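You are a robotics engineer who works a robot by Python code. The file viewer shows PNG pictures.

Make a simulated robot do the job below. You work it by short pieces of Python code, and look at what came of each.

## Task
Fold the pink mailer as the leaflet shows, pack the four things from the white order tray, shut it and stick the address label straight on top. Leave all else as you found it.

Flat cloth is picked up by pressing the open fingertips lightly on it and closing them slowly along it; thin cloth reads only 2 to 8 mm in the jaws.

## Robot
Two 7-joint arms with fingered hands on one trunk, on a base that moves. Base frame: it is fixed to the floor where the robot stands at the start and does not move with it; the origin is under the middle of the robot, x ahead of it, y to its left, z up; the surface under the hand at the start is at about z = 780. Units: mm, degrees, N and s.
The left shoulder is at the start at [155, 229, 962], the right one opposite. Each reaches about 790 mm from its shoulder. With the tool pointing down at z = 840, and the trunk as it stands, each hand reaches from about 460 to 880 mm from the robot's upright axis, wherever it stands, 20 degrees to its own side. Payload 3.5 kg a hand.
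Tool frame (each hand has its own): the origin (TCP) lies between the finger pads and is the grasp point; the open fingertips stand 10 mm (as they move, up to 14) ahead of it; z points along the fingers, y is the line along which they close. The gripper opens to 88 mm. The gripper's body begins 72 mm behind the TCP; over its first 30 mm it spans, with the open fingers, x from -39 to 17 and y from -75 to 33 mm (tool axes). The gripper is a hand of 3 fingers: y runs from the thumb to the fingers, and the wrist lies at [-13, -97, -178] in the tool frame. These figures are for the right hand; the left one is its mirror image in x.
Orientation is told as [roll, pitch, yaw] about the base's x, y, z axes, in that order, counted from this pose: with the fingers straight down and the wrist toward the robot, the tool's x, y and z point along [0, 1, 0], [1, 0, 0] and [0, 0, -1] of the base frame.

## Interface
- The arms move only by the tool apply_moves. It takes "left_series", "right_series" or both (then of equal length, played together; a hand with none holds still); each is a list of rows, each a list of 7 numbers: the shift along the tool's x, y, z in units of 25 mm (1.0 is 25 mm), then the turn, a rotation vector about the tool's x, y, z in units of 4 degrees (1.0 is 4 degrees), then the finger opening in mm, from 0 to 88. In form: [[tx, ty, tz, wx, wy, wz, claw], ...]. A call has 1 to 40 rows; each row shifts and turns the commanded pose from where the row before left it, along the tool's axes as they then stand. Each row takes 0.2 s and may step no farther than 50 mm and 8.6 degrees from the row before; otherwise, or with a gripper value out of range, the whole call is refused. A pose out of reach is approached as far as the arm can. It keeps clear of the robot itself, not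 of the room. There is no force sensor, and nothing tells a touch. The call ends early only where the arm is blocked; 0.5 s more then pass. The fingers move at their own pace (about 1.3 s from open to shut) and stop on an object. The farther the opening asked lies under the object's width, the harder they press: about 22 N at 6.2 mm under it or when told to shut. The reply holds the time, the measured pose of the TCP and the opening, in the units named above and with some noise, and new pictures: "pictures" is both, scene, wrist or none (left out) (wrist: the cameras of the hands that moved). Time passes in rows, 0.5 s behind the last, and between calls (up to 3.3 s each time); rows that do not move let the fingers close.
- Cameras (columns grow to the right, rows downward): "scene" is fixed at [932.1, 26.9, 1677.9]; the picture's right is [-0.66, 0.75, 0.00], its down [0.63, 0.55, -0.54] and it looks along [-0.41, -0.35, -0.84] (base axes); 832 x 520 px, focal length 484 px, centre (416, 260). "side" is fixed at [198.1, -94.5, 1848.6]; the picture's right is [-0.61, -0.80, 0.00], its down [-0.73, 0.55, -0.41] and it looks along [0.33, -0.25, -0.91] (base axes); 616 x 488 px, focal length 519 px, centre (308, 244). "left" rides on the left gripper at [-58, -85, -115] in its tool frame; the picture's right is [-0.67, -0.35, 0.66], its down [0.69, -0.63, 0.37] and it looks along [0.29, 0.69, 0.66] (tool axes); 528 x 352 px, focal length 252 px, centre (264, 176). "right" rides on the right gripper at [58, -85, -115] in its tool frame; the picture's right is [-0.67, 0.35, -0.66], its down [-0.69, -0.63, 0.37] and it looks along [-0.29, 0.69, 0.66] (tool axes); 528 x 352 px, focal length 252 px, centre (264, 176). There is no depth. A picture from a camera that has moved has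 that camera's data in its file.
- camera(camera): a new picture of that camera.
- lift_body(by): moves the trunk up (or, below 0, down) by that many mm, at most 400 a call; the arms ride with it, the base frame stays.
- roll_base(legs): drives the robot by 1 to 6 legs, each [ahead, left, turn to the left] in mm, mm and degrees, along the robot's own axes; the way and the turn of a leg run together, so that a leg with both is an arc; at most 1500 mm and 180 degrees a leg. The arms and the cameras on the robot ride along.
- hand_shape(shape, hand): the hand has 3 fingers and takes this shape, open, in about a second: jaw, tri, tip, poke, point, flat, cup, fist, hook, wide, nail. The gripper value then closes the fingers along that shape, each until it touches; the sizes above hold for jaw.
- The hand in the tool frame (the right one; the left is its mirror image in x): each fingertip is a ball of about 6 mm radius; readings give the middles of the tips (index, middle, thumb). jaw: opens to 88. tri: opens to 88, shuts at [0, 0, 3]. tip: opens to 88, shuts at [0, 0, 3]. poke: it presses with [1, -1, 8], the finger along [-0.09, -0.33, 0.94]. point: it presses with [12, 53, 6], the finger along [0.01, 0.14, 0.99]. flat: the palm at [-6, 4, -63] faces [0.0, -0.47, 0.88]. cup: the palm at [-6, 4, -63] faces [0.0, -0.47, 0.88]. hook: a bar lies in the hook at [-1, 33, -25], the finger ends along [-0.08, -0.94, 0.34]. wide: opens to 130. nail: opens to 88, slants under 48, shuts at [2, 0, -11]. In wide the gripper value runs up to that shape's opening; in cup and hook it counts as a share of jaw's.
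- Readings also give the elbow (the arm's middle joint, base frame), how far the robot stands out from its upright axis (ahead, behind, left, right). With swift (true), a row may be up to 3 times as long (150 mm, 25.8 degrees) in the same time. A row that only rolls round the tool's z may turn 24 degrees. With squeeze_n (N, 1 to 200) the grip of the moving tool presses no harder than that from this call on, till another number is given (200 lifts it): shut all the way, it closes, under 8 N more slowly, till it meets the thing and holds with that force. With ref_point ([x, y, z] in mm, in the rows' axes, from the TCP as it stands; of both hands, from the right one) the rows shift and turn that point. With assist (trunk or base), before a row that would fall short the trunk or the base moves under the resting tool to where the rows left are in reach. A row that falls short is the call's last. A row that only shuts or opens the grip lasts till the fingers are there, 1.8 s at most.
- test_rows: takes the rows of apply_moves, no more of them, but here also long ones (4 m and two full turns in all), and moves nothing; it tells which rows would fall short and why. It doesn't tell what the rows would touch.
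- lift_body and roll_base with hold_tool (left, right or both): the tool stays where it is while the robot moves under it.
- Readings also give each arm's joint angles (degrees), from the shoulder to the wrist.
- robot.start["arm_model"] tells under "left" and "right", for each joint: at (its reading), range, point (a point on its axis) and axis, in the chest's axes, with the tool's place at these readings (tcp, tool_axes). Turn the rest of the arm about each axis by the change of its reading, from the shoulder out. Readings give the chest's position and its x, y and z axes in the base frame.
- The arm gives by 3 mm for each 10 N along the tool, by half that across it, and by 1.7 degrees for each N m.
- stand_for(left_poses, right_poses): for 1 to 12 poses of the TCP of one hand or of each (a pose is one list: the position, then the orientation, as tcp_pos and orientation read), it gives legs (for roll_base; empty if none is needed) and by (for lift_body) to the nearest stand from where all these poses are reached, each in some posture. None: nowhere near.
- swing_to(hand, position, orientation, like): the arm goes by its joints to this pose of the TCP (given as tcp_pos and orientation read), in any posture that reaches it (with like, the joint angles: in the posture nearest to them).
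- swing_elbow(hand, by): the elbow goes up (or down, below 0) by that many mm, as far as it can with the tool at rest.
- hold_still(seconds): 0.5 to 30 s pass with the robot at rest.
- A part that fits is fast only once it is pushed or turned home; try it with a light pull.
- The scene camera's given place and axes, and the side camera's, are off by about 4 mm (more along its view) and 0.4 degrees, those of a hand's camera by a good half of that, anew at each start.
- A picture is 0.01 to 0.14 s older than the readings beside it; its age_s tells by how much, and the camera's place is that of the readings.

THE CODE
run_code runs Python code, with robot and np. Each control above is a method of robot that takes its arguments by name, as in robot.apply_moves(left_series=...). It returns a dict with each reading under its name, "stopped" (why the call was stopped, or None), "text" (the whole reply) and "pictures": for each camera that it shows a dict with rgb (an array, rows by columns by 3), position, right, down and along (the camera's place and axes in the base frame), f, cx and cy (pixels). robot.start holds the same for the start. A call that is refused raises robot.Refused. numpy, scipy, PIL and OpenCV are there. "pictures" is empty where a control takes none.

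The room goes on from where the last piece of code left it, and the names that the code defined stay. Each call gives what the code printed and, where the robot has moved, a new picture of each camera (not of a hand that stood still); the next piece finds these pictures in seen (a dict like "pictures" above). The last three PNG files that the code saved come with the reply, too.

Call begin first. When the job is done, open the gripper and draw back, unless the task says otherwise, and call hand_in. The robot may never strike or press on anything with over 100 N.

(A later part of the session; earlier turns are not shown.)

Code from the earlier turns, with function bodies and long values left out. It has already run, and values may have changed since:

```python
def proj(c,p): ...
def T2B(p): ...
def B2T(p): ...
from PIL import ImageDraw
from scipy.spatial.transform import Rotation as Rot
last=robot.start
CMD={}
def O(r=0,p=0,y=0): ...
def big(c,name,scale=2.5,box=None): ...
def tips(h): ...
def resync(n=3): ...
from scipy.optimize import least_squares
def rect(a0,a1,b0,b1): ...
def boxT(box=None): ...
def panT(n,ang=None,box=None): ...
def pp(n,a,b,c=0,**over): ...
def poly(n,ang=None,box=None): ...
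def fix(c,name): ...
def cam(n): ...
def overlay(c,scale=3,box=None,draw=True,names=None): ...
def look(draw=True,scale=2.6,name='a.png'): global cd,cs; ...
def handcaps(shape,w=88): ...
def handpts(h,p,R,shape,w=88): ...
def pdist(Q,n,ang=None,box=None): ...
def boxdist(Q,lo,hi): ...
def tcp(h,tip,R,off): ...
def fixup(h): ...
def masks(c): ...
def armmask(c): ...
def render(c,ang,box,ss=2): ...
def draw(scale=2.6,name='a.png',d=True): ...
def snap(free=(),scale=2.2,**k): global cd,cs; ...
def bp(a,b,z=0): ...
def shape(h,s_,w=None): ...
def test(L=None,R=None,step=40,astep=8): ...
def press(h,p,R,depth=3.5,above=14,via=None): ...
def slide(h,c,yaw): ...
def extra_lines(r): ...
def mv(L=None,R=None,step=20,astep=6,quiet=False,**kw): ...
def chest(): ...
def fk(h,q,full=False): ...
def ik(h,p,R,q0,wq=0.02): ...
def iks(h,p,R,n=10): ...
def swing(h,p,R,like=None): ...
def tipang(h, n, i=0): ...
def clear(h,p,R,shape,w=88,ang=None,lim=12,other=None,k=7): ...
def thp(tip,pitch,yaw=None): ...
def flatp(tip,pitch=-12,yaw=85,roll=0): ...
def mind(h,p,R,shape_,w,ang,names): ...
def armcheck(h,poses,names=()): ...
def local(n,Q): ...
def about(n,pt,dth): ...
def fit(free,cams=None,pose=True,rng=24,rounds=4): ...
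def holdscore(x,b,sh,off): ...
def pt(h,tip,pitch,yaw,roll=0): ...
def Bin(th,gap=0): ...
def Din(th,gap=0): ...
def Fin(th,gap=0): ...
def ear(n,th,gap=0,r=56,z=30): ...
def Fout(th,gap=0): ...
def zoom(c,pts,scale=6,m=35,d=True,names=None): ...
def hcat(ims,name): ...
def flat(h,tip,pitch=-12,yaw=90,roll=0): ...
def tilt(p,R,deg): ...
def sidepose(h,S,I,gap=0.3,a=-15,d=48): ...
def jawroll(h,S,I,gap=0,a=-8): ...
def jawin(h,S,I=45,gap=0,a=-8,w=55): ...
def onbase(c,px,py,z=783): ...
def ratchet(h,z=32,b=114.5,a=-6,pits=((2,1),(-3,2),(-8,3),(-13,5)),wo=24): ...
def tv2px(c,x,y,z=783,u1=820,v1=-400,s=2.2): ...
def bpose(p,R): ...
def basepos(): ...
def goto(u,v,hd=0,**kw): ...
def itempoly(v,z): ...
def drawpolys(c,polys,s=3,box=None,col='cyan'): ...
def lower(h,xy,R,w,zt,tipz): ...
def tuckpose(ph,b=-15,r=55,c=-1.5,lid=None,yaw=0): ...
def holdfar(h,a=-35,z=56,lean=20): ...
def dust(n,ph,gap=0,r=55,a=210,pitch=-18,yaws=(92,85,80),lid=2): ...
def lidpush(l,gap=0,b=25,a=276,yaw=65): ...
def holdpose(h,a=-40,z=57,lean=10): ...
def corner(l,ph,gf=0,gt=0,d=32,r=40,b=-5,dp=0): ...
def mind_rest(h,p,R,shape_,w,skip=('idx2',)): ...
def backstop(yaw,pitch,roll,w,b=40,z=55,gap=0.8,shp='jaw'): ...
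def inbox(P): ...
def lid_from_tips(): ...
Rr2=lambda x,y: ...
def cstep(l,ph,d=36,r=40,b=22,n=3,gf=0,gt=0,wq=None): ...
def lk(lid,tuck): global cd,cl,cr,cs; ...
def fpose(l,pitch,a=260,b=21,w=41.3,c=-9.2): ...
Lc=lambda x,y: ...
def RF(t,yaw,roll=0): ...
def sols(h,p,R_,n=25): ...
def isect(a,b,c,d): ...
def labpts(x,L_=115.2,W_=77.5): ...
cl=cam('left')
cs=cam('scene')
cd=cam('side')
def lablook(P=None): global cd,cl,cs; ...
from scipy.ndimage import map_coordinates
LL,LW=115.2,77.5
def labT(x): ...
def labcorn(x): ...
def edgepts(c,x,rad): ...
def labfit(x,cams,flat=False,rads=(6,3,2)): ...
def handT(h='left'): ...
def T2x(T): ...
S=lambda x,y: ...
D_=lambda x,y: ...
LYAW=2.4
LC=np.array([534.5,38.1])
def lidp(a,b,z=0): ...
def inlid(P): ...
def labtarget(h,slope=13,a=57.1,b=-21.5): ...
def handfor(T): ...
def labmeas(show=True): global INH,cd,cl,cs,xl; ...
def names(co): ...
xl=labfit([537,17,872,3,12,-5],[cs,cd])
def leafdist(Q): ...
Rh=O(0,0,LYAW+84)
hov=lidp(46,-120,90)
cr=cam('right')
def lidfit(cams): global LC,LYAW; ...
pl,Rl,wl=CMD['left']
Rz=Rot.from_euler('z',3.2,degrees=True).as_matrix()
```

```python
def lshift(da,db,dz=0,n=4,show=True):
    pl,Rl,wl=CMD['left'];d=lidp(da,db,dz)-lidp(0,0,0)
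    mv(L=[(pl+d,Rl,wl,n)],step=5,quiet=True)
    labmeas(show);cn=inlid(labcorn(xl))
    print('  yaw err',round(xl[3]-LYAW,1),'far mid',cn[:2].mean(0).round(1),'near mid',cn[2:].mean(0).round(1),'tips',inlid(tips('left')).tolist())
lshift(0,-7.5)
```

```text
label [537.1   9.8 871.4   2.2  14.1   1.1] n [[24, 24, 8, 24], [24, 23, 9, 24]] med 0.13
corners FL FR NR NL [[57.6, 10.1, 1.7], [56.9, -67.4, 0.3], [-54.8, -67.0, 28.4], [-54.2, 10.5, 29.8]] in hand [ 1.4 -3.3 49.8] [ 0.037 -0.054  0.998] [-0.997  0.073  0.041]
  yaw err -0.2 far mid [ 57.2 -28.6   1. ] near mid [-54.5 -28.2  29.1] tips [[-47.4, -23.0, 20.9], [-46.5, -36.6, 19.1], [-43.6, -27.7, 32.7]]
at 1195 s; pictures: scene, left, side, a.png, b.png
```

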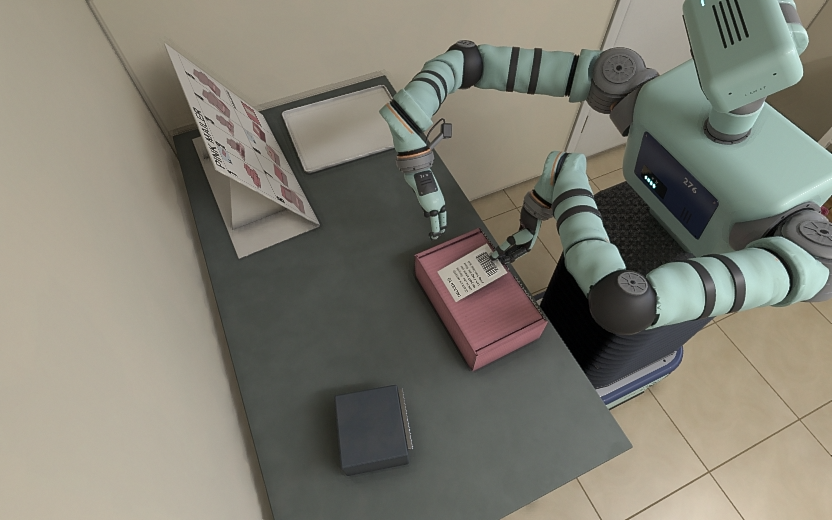

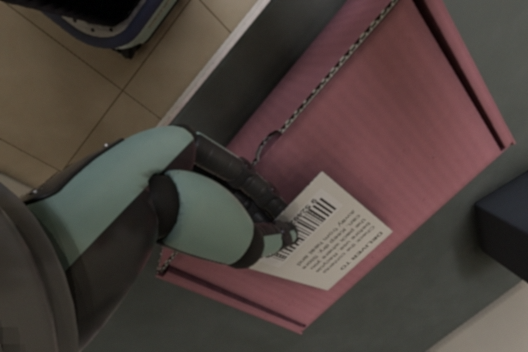

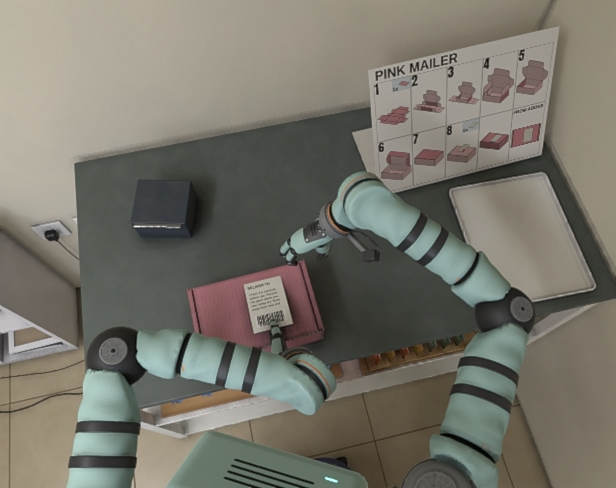

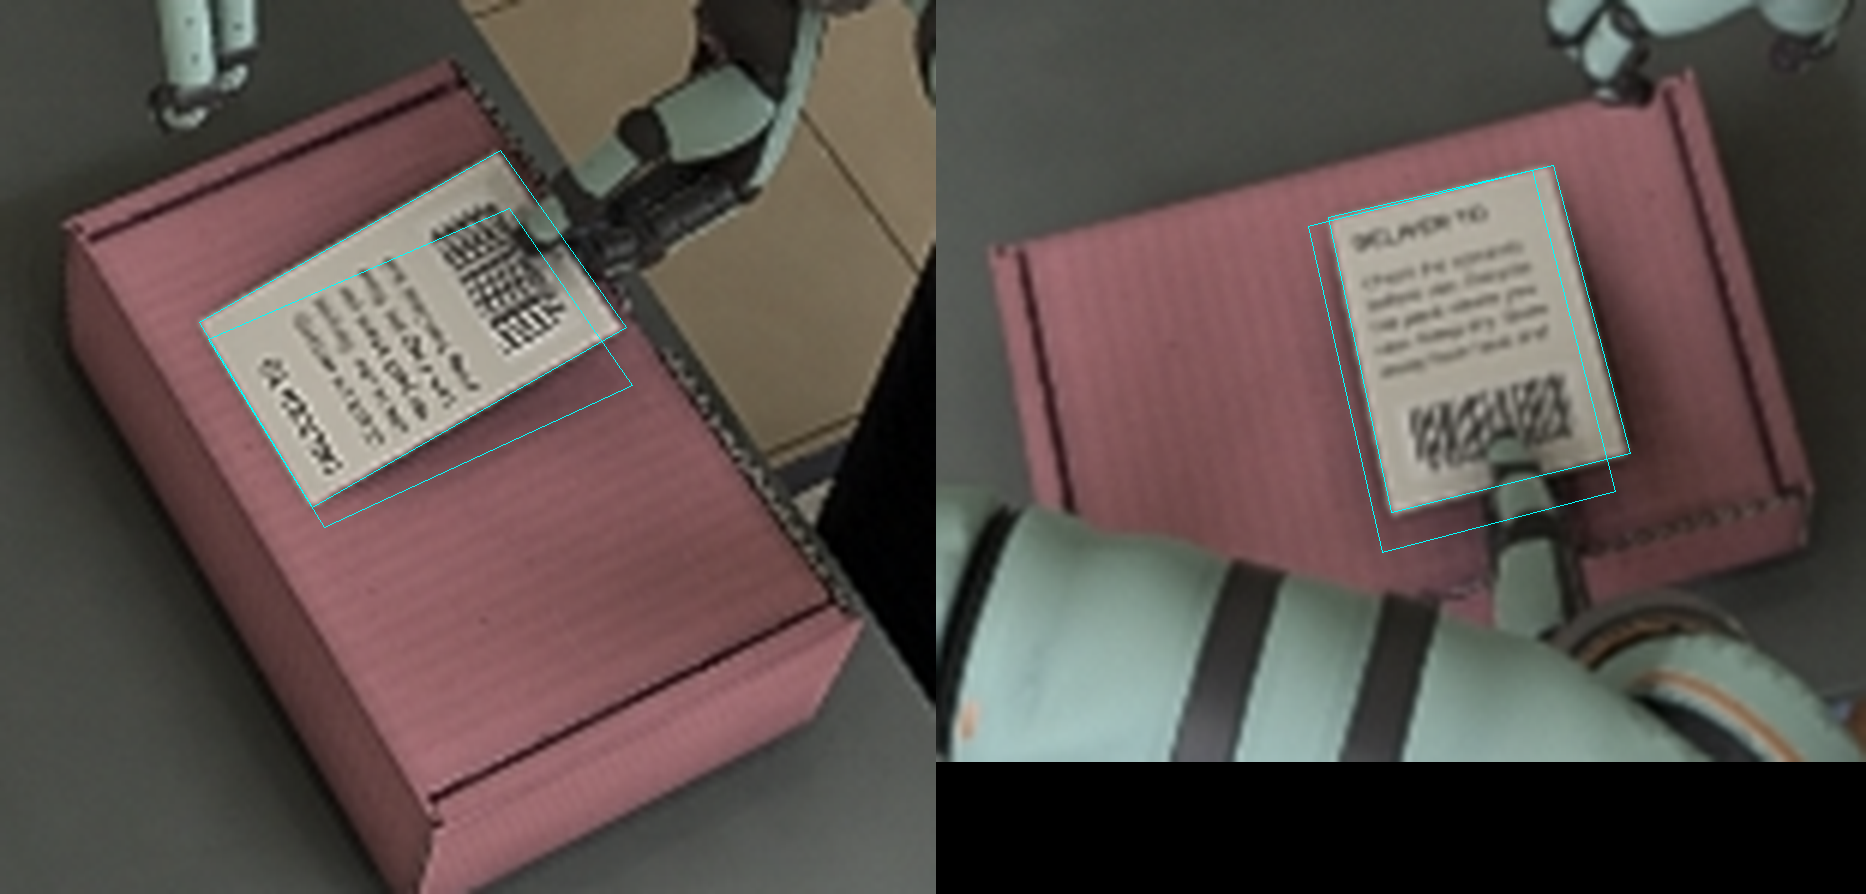

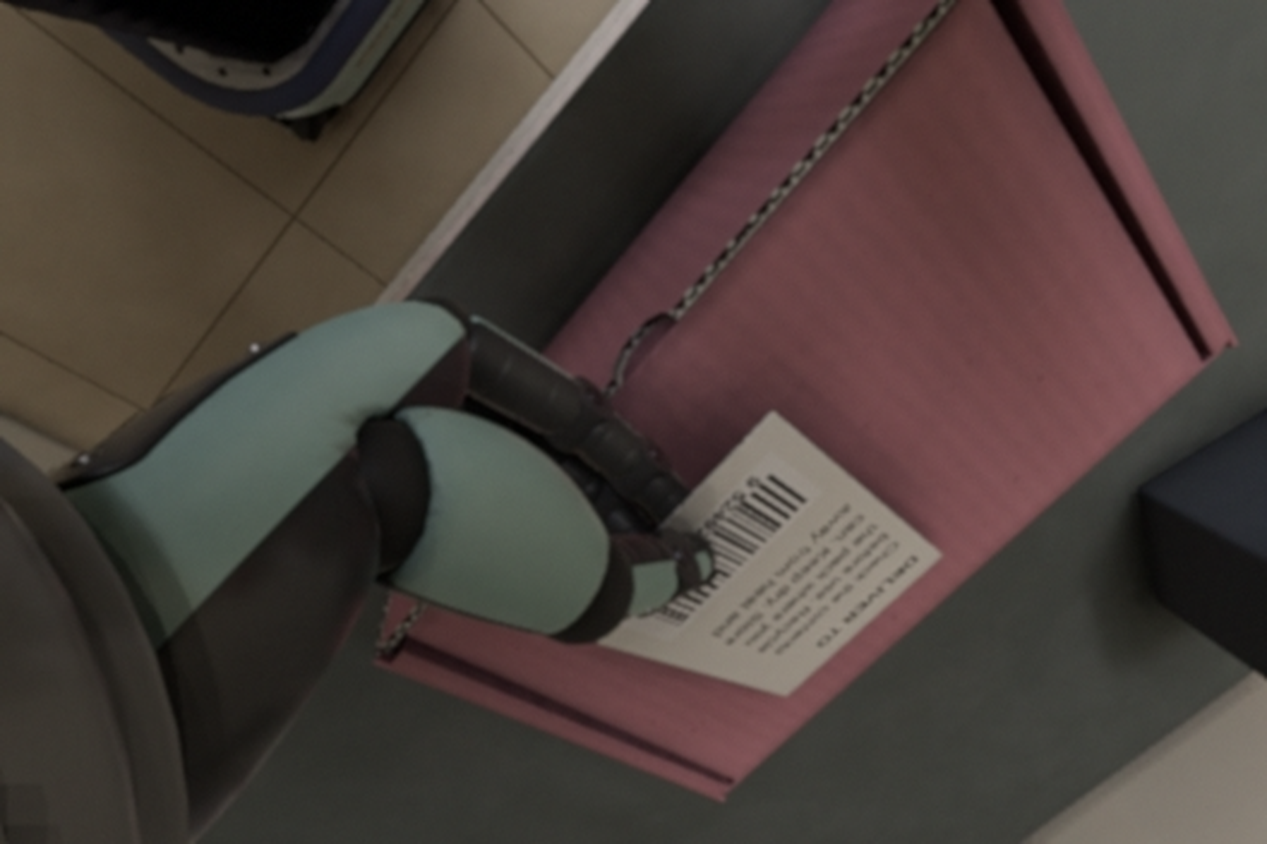

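```python
def overlap():
    Ti=np.linalg.inv(labT(xl));return [round(float((Ti@np.r_[t,1])[0]+LL/2),1) for t in tips('left')]
print(overlap())
lshift(0,0,3,2,False);lshift(2.5,24,0,8,False);print(overlap())
if min(overlap()[0],overlap()[2])>3:
    lshift(-8,2,0,4);print(overlap())
```

```text
[8.9, 10.3, 9.7]
label [537.3   9.8 872.6   2.   15.4   1.1] n [[24, 24, 8, 24], [24, 24, 8, 24]] med 0.12
corners FL FR NR NL [[57.6, 10.0, 1.7], [56.7, -67.4, 0.3], [-54.4, -66.8, 31.0], [-53.5, 10.7, 32.4]] in hand [ 2.3 -1.8 51.1] [ 0.043 -0.03   0.999] [-0.996  0.071  0.045]
  yaw err -0.4 far mid [ 57.2 -28.7   1. ] near mid [-54.  -28.   31.7] tips [[-48.0, -22.3, 24.0], [-47.4, -35.9, 20.5], [-44.2, -27.0, 35.8]]
label [538.7  19.6 872.7  -6.6  15.7   1.2] n [[24, 24, 6, 24], [24, 24, 9, 24]] med 0.1
corners FL FR NR NL [[64.5, 10.9, 1.6], [51.9, -65.6, -0.0], [-57.6, -48.3, 31.2], [-45.1, 28.2, 32.8]] in hand [15.5 -2.  49.9] [ 0.188 -0.034  0.982] [-0.982  0.018  0.189]
  yaw err -9.0 far mid [ 58.2 -27.4   0.8] near mid [-51.4 -10.   32. ] tips [[-45.2, 0.4, 24.8], [-44.6, -13.2, 21.3], [-41.9, -4.8, 38.2]]
[6.2, 9.8, 6.5]
label [538.1  19.8 871.5  -6.6  14.5   1.3] n [[24, 24, 10, 24], [24, 24, 11, 24]] med 0.1
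corners FL FR NR NL [[64.2, 11.0, 1.6], [51.6, -65.4, -0.0], [-58.5, -47.9, 28.7], [-45.9, 28.5, 30.4]] in hand [19.6 -3.1 55.1] [ 0.187 -0.054  0.981] [-0.982  0.022  0.188]
  yaw err -9.0 far mid [ 57.9 -27.2   0.8] near mid [-52.2  -9.7  29.6] tips [[-51.2, 4.8, 24.3], [-51.2, -9.0, 18.8], [-47.9, -0.5, 37.7]]
[0.1, 3.6, 0.7]
at 1199 s; pictures: scene, left, side, a.png, b.png
```

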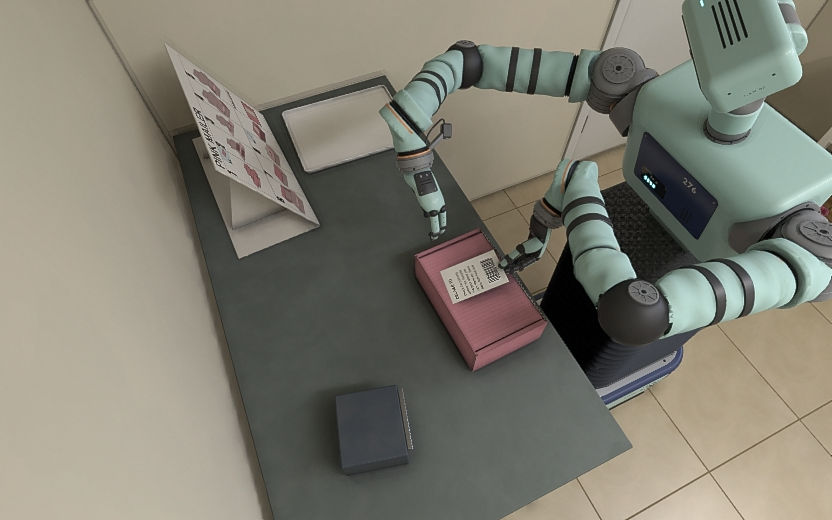

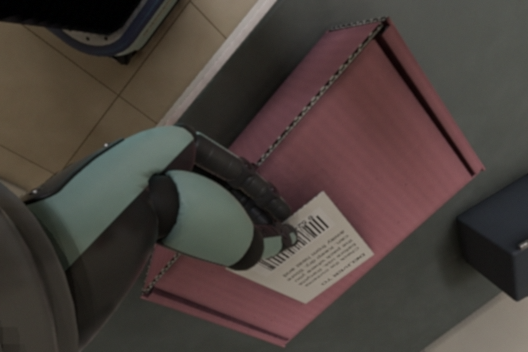

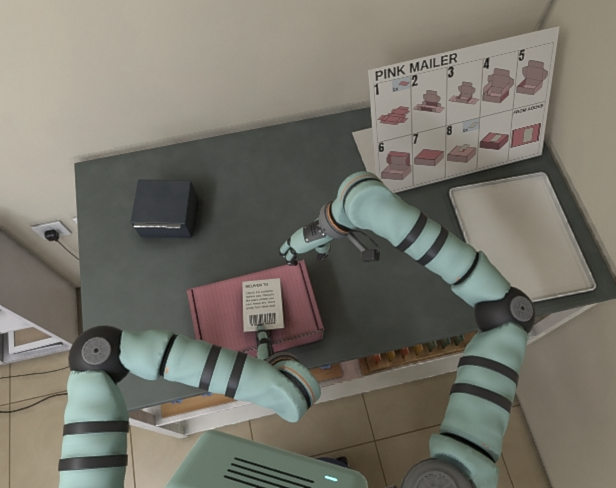

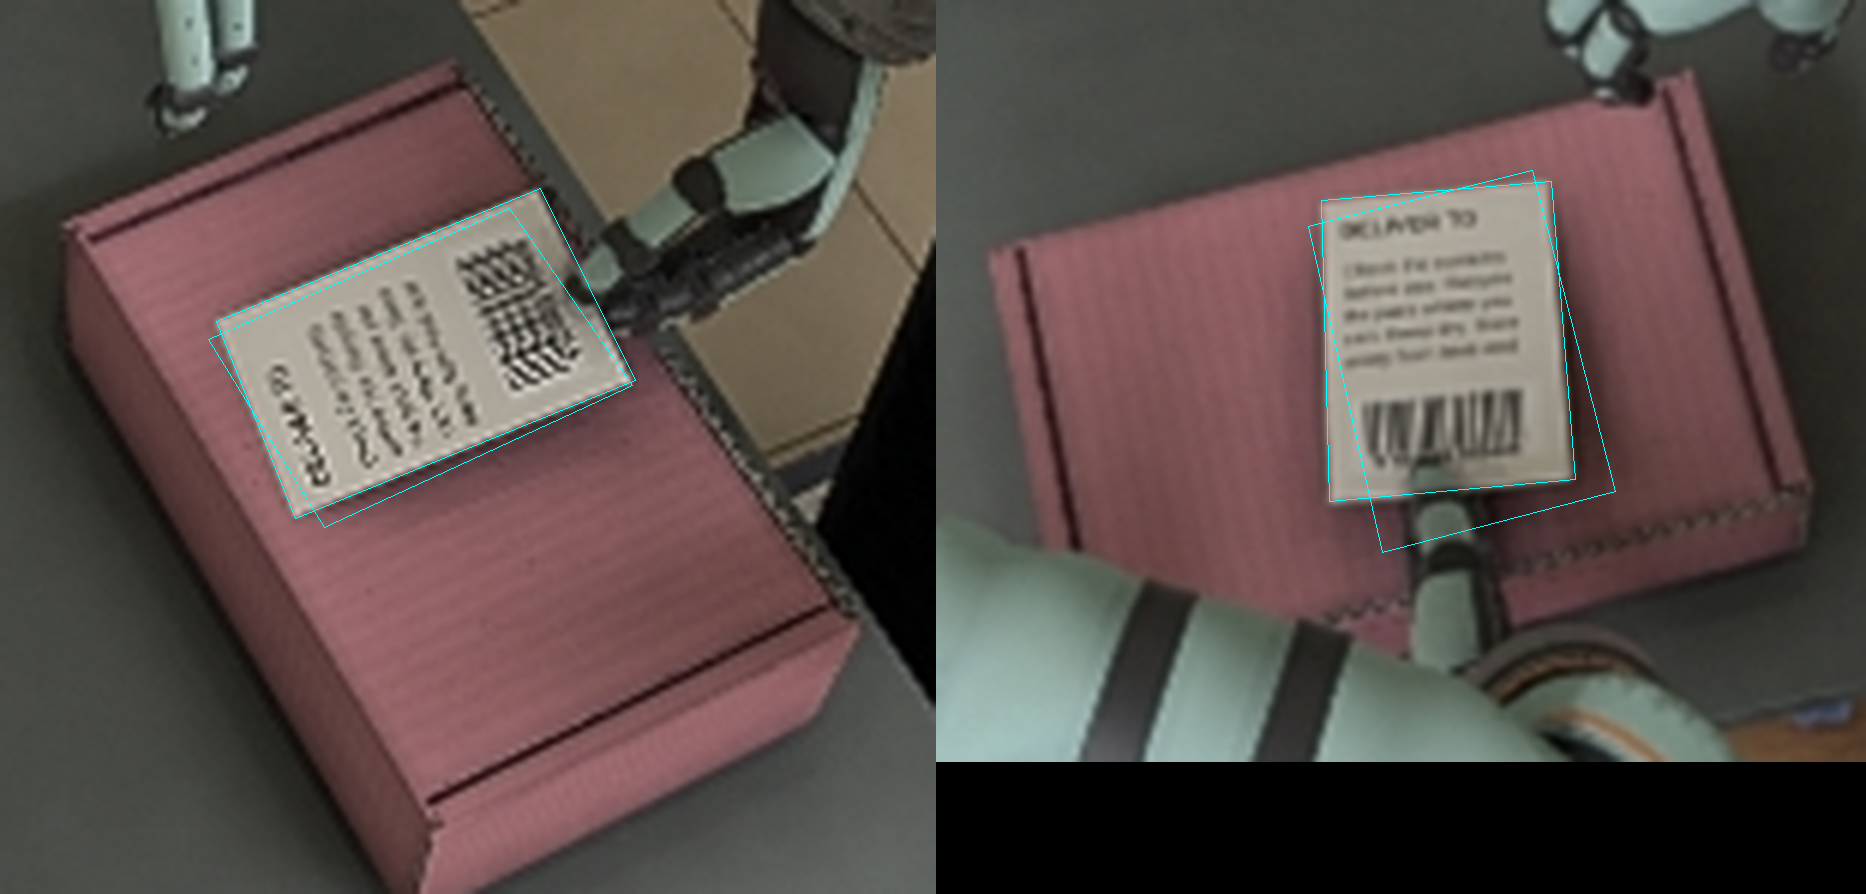

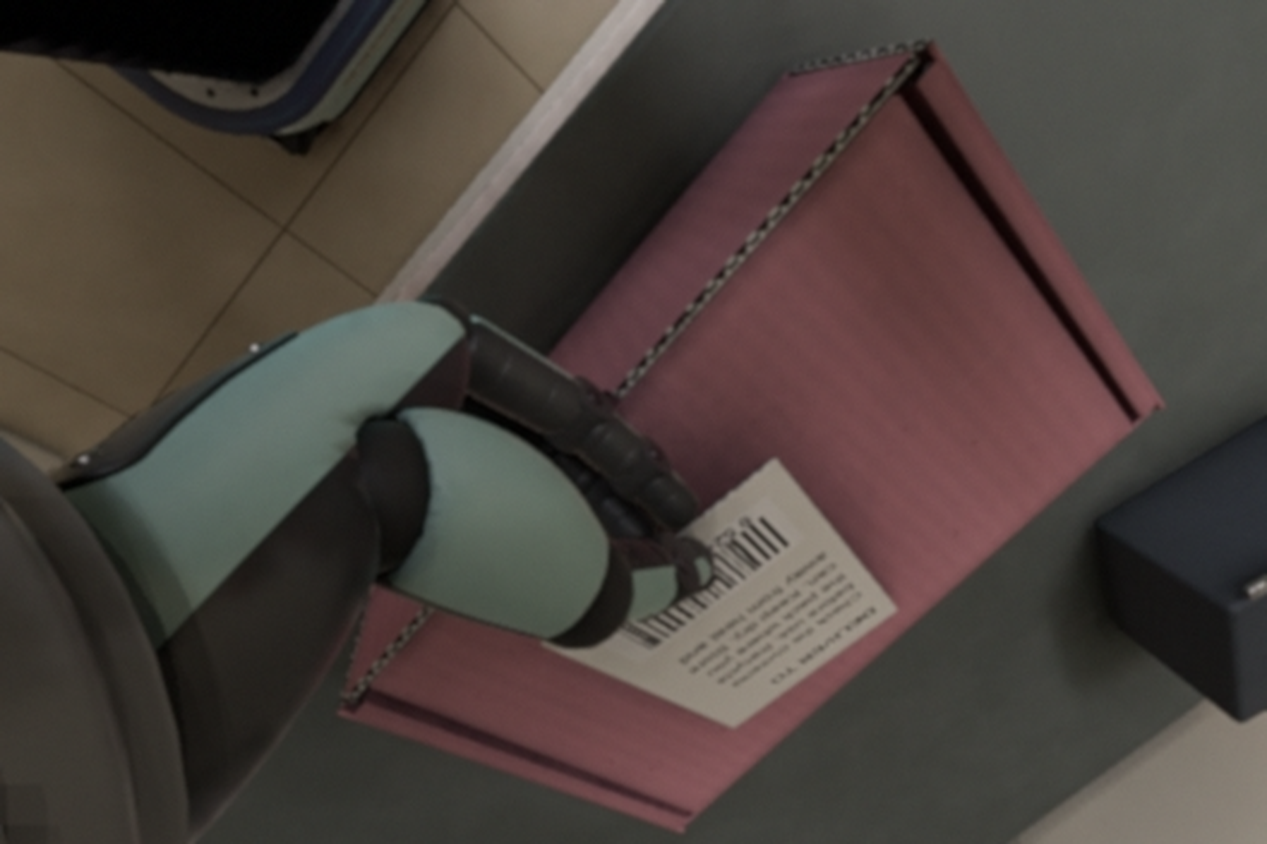

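```python
lshift(3.5,-1,0,5);print(overlap());lidfit([cs,cd])
cr=cam('right');big(cr,'c.png',6,(100,30,280,220))
```

```text
label [540.7  19.4 871.1  -7.   14.    1.3] n [[24, 24, 11, 24], [24, 24, 12, 24]] med 0.11
corners FL FR NR NL [[67.0, 10.2, 1.7], [54.0, -66.2, 0.0], [-56.3, -48.0, 27.9], [-43.2, 28.4, 29.6]] in hand [18.5 -3.8 55.5] [ 0.194 -0.064  0.979] [-0.98   0.019  0.196]
  yaw err -9.4 far mid [ 60.5 -28.    0.8] near mid [-49.8  -9.8  28.8] tips [[-49.2, 3.1, 23.4], [-48.2, -10.5, 19.4], [-44.5, -3.2, 35.6]]
[-0.3, 3.9, 2.3]
[(0, 1, 25, np.float64(0.26), np.float64(111.3)), (0, -1, 25, np.float64(-0.06), np.float64(-112.4)), (1, 1, 18, np.float64(0.45), np.float64(112.2)), (1, -1, 25, np.float64(0.04), np.float64(-111.0))]
at 1201 s; pictures: scene, side, a.png, b.png, c.png
```

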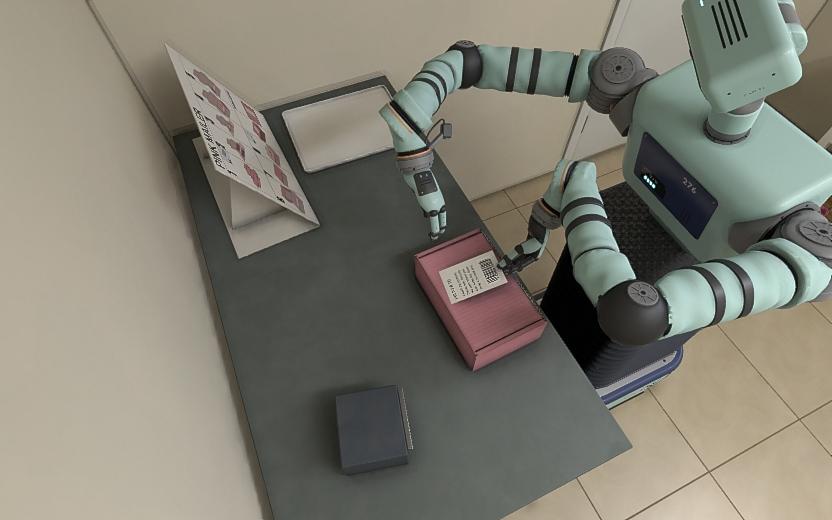

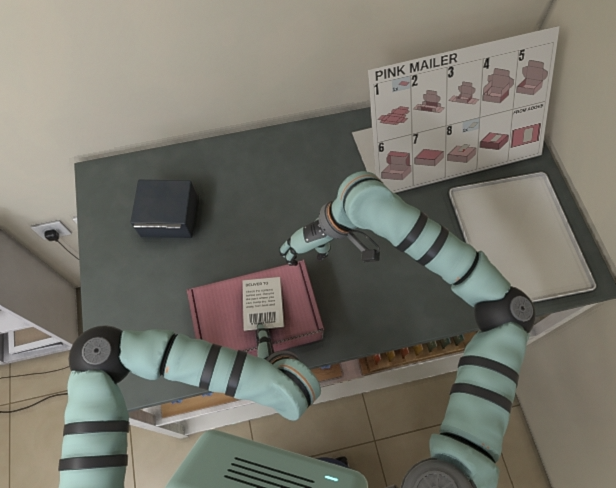

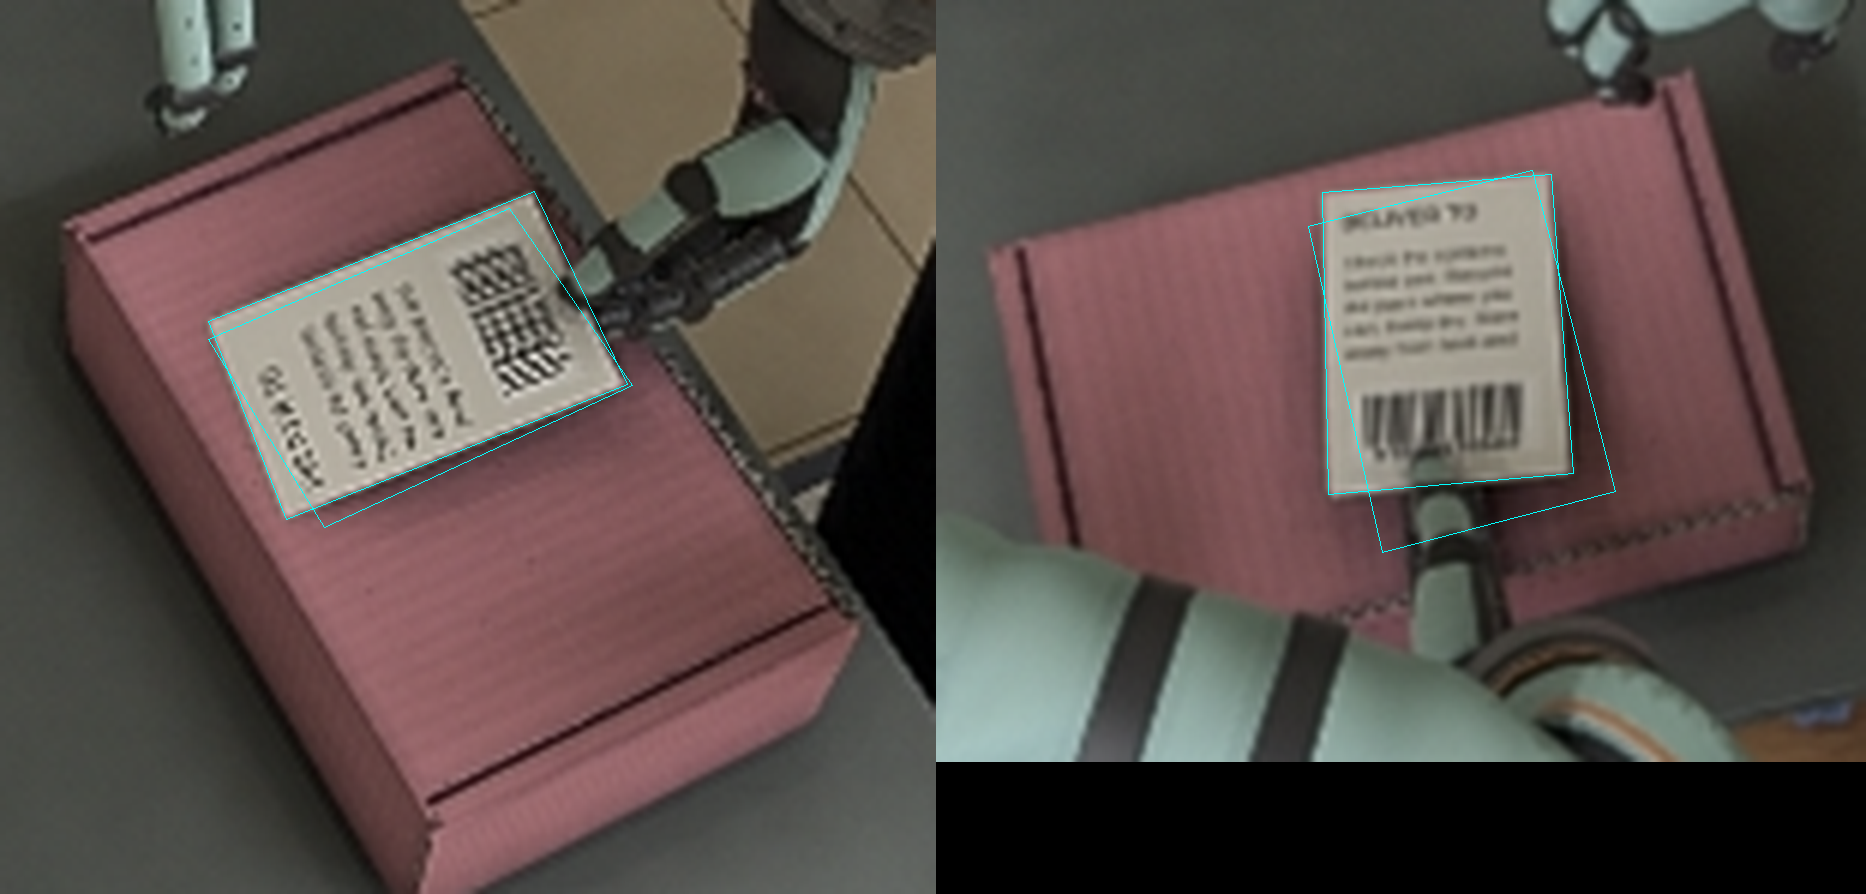

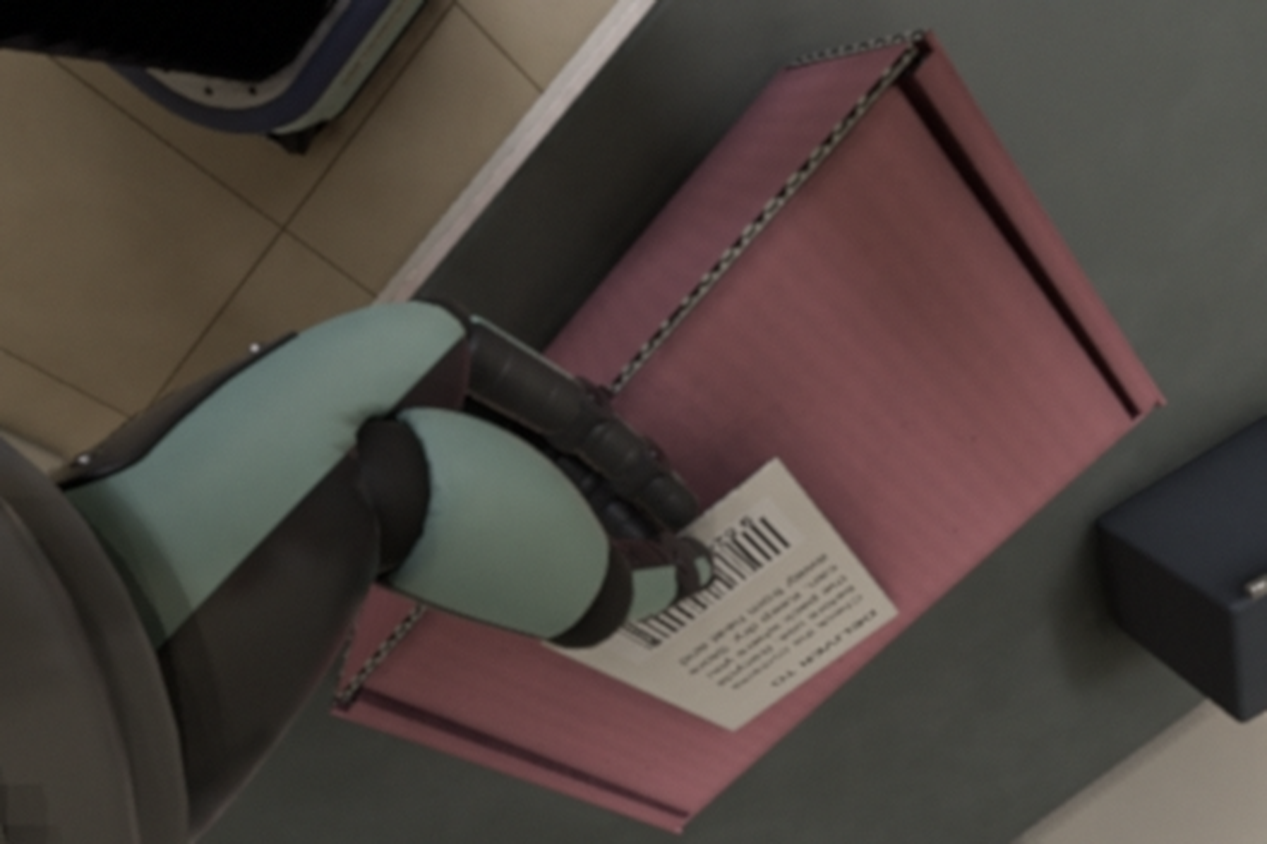

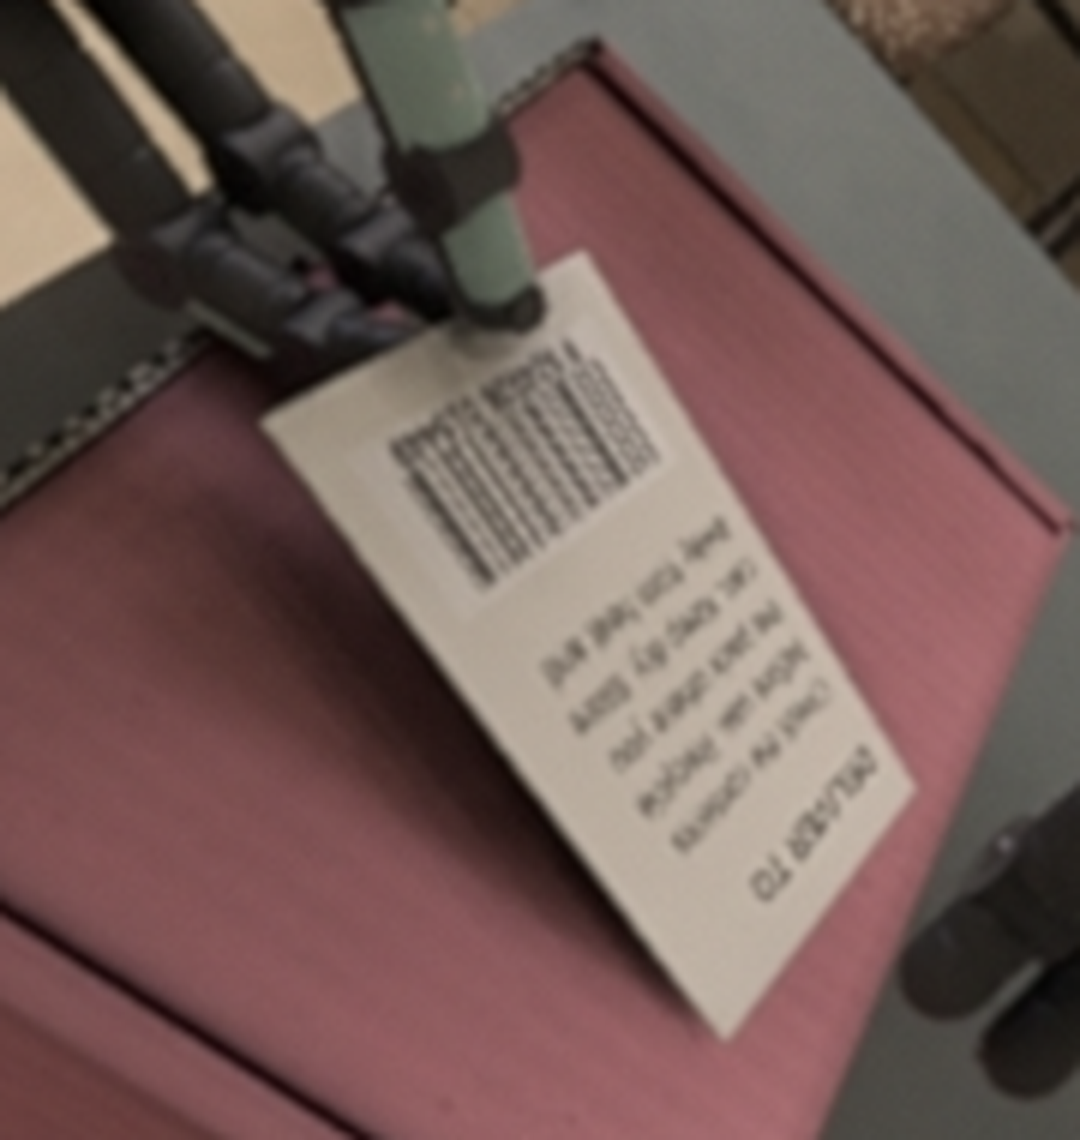

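```python
def pnp(c,obs,x0):
    o=least_squares(lambda y:(proj(c,T2B(labcorn(y)))-obs).ravel(),x0);return o.x,np.abs(o.fun).max()
obs=np.array([(900,614),(735,730),(541,643),(777,458)])/2.4
xw,e=pnp(cl,obs,xl);print(xw.round(1),e,xl.round(1))
Ti=np.linalg.inv(labT(xw));print([( (Ti@np.r_[t,1])[:3]+[LL/2,0,0]).round(1) for t in tips('left')])
Ti=np.linalg.inv(labT(xl));print([( (Ti@np.r_[t,1])[:3]+[LL/2,0,0]).round(1) for t in tips('left')])
def circ(c,p,r=6):
    px=proj(c,T2B(p));d=(T2B(p)-c['position'])@c['along'];return px,r*c['f']/d
def tipsdraw(c,s,box,h='left'):
    im=drawpolys(c,[],s,box);d=ImageDraw.Draw(im)
    for t in tips(h):
        px,r=circ(c,t);q=(px-box[:2])*s;d.ellipse([q[0]-r*s,q[1]-r*s,q[0]+r*s,q[1]+r*s],outline='yellow')
    return im
from PIL import ImageEnhance
a=tipsdraw(cl,10,(240,180,330,270));b=tipsdraw(cr,12,(135,55,205,125));hcat([ImageEnhance.Brightness(a).enhance(1.6),ImageEnhance.Brightness(b).enhance(1.5)],'a.png')
```

```text
[ 5.442e+02  2.190e+01  8.723e+02 -6.300e+00  1.330e+01  6.000e-01] 0.5116532621052841 [540.7  19.4 871.1  -7.   14.    1.3]
[array([-3.1, 10.7, -6.8]), array([ 0.9, -2.7, -9.8]), array([-0.4,  5.3,  6.4])]
[array([-0.3, 12.7, -5.9]), array([ 3.9, -0.7, -8.6]), array([2.3, 7.6, 7.5])]
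at 1201 s; pictures: a.png
```

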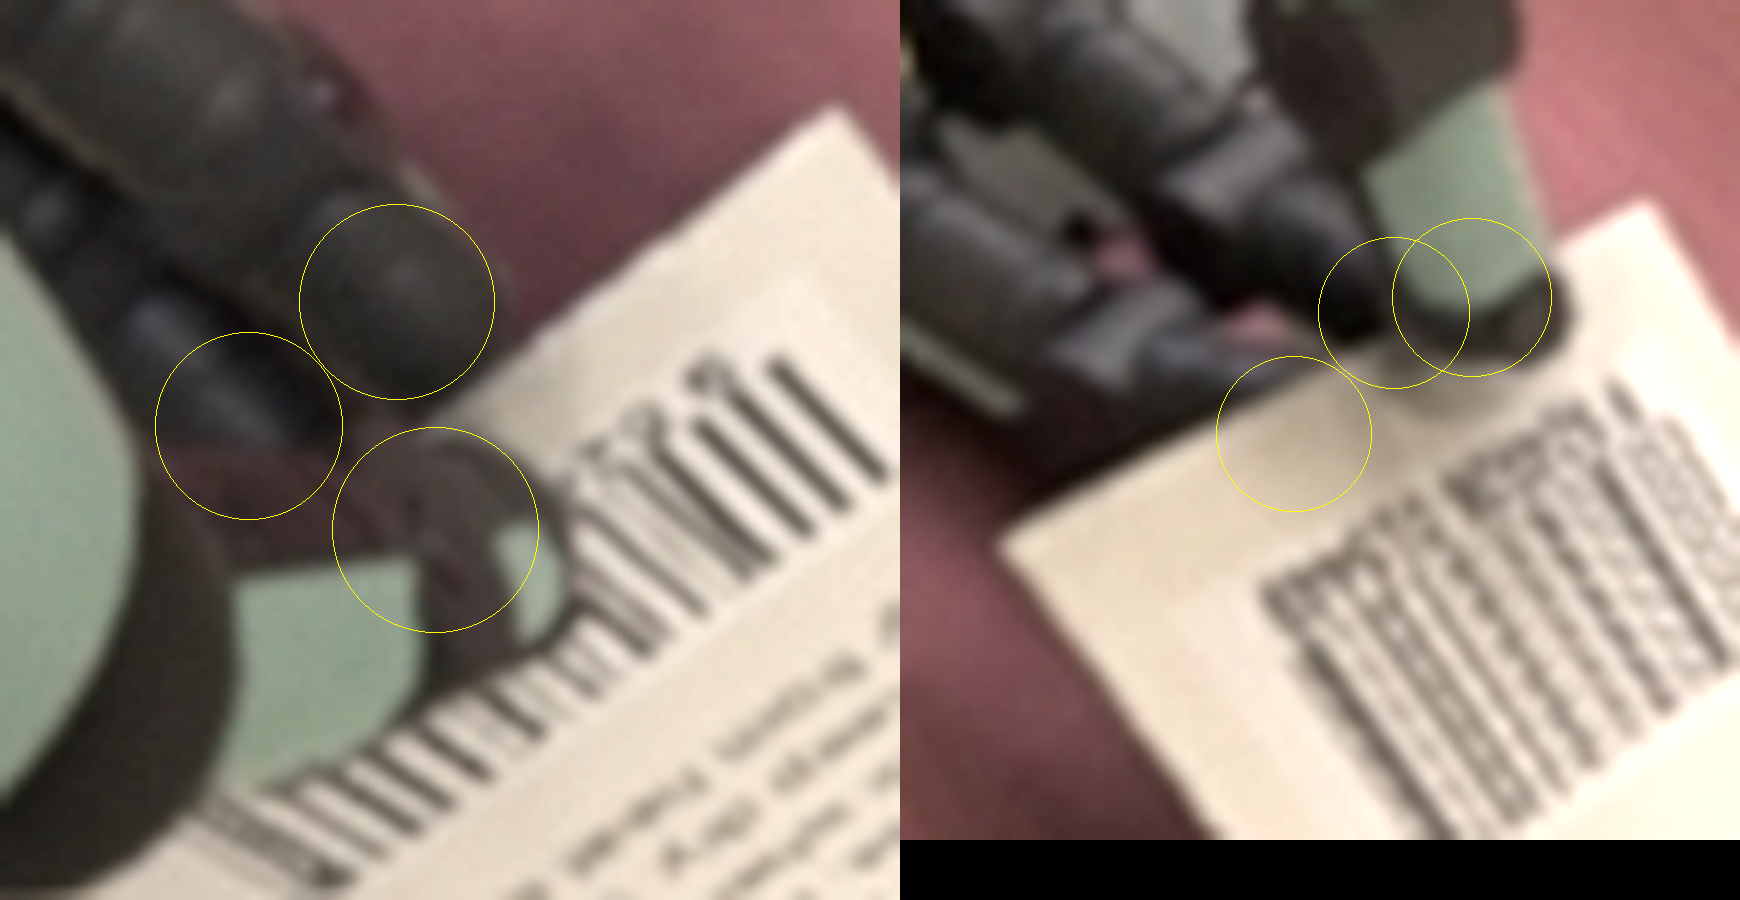

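```python
Rs=O(0,0,LYAW+74.6);wr=CMD['right'][2]
ps=lidp(72.5,-24,10.8)
print(clear('right',ps,Rs,'jaw',wr,other=('left',)+CMD['left'][:2]+('jaw',6),lim=20))
Rw=[(ps+[5,-10,45],Rs,wr),(ps+[0,0,14],Rs,wr)]
t0=tips('left')
if test(R=Rw):
    mv(R=Rw,step=8,astep=2)
    print('left moved',(tips('left')-t0).round(1)[0],inlid(tips('right')))
    labmeas();print(overlap())
    cr=cam('right');im=tipsdraw(cr,4,(60,60,380,330),'right');im.save('c.png')
```

```text
lid/idx2:0.6 lid/thb2:1.1 B/idx2:2.1 B/thb2:5.1 B/mid2:7.6 lid/mid2:8.2 lid/idx1:12.6
4 rows: ['every row is in reach']
right at [608.2  18.5 879.7] [ 0.2 -0.4 77.3] err [ 0.3  1.3 -1.4] w 33.6 q [84, 47, -54, 88, 116, -77, -1]
left moved [-0.4 -2.4  0.6] [[ 74.9   1.6  20.9]
 [ 87.1  -2.3  20.6]
 [ 66.9 -45.6  20.4]]
label [546.4  19.3 867.5  -7.2   9.6   1.4] n [[6, 13, 9, 24], [24, 24, 14, 24]] med 0.14
corners FL FR NR NL [[73.7, 9.3, 2.5], [60.4, -67.0, 0.7], [-51.6, -48.0, 19.9], [-38.3, 28.4, 21.7]] in hand [17.  -1.4 62.8] [ 0.193 -0.14   0.971] [-0.98   0.016  0.198]
[-7.0, -3.9, -3.4]
at 1205 s; pictures: scene, right, side, a.png, b.png, c.png
```

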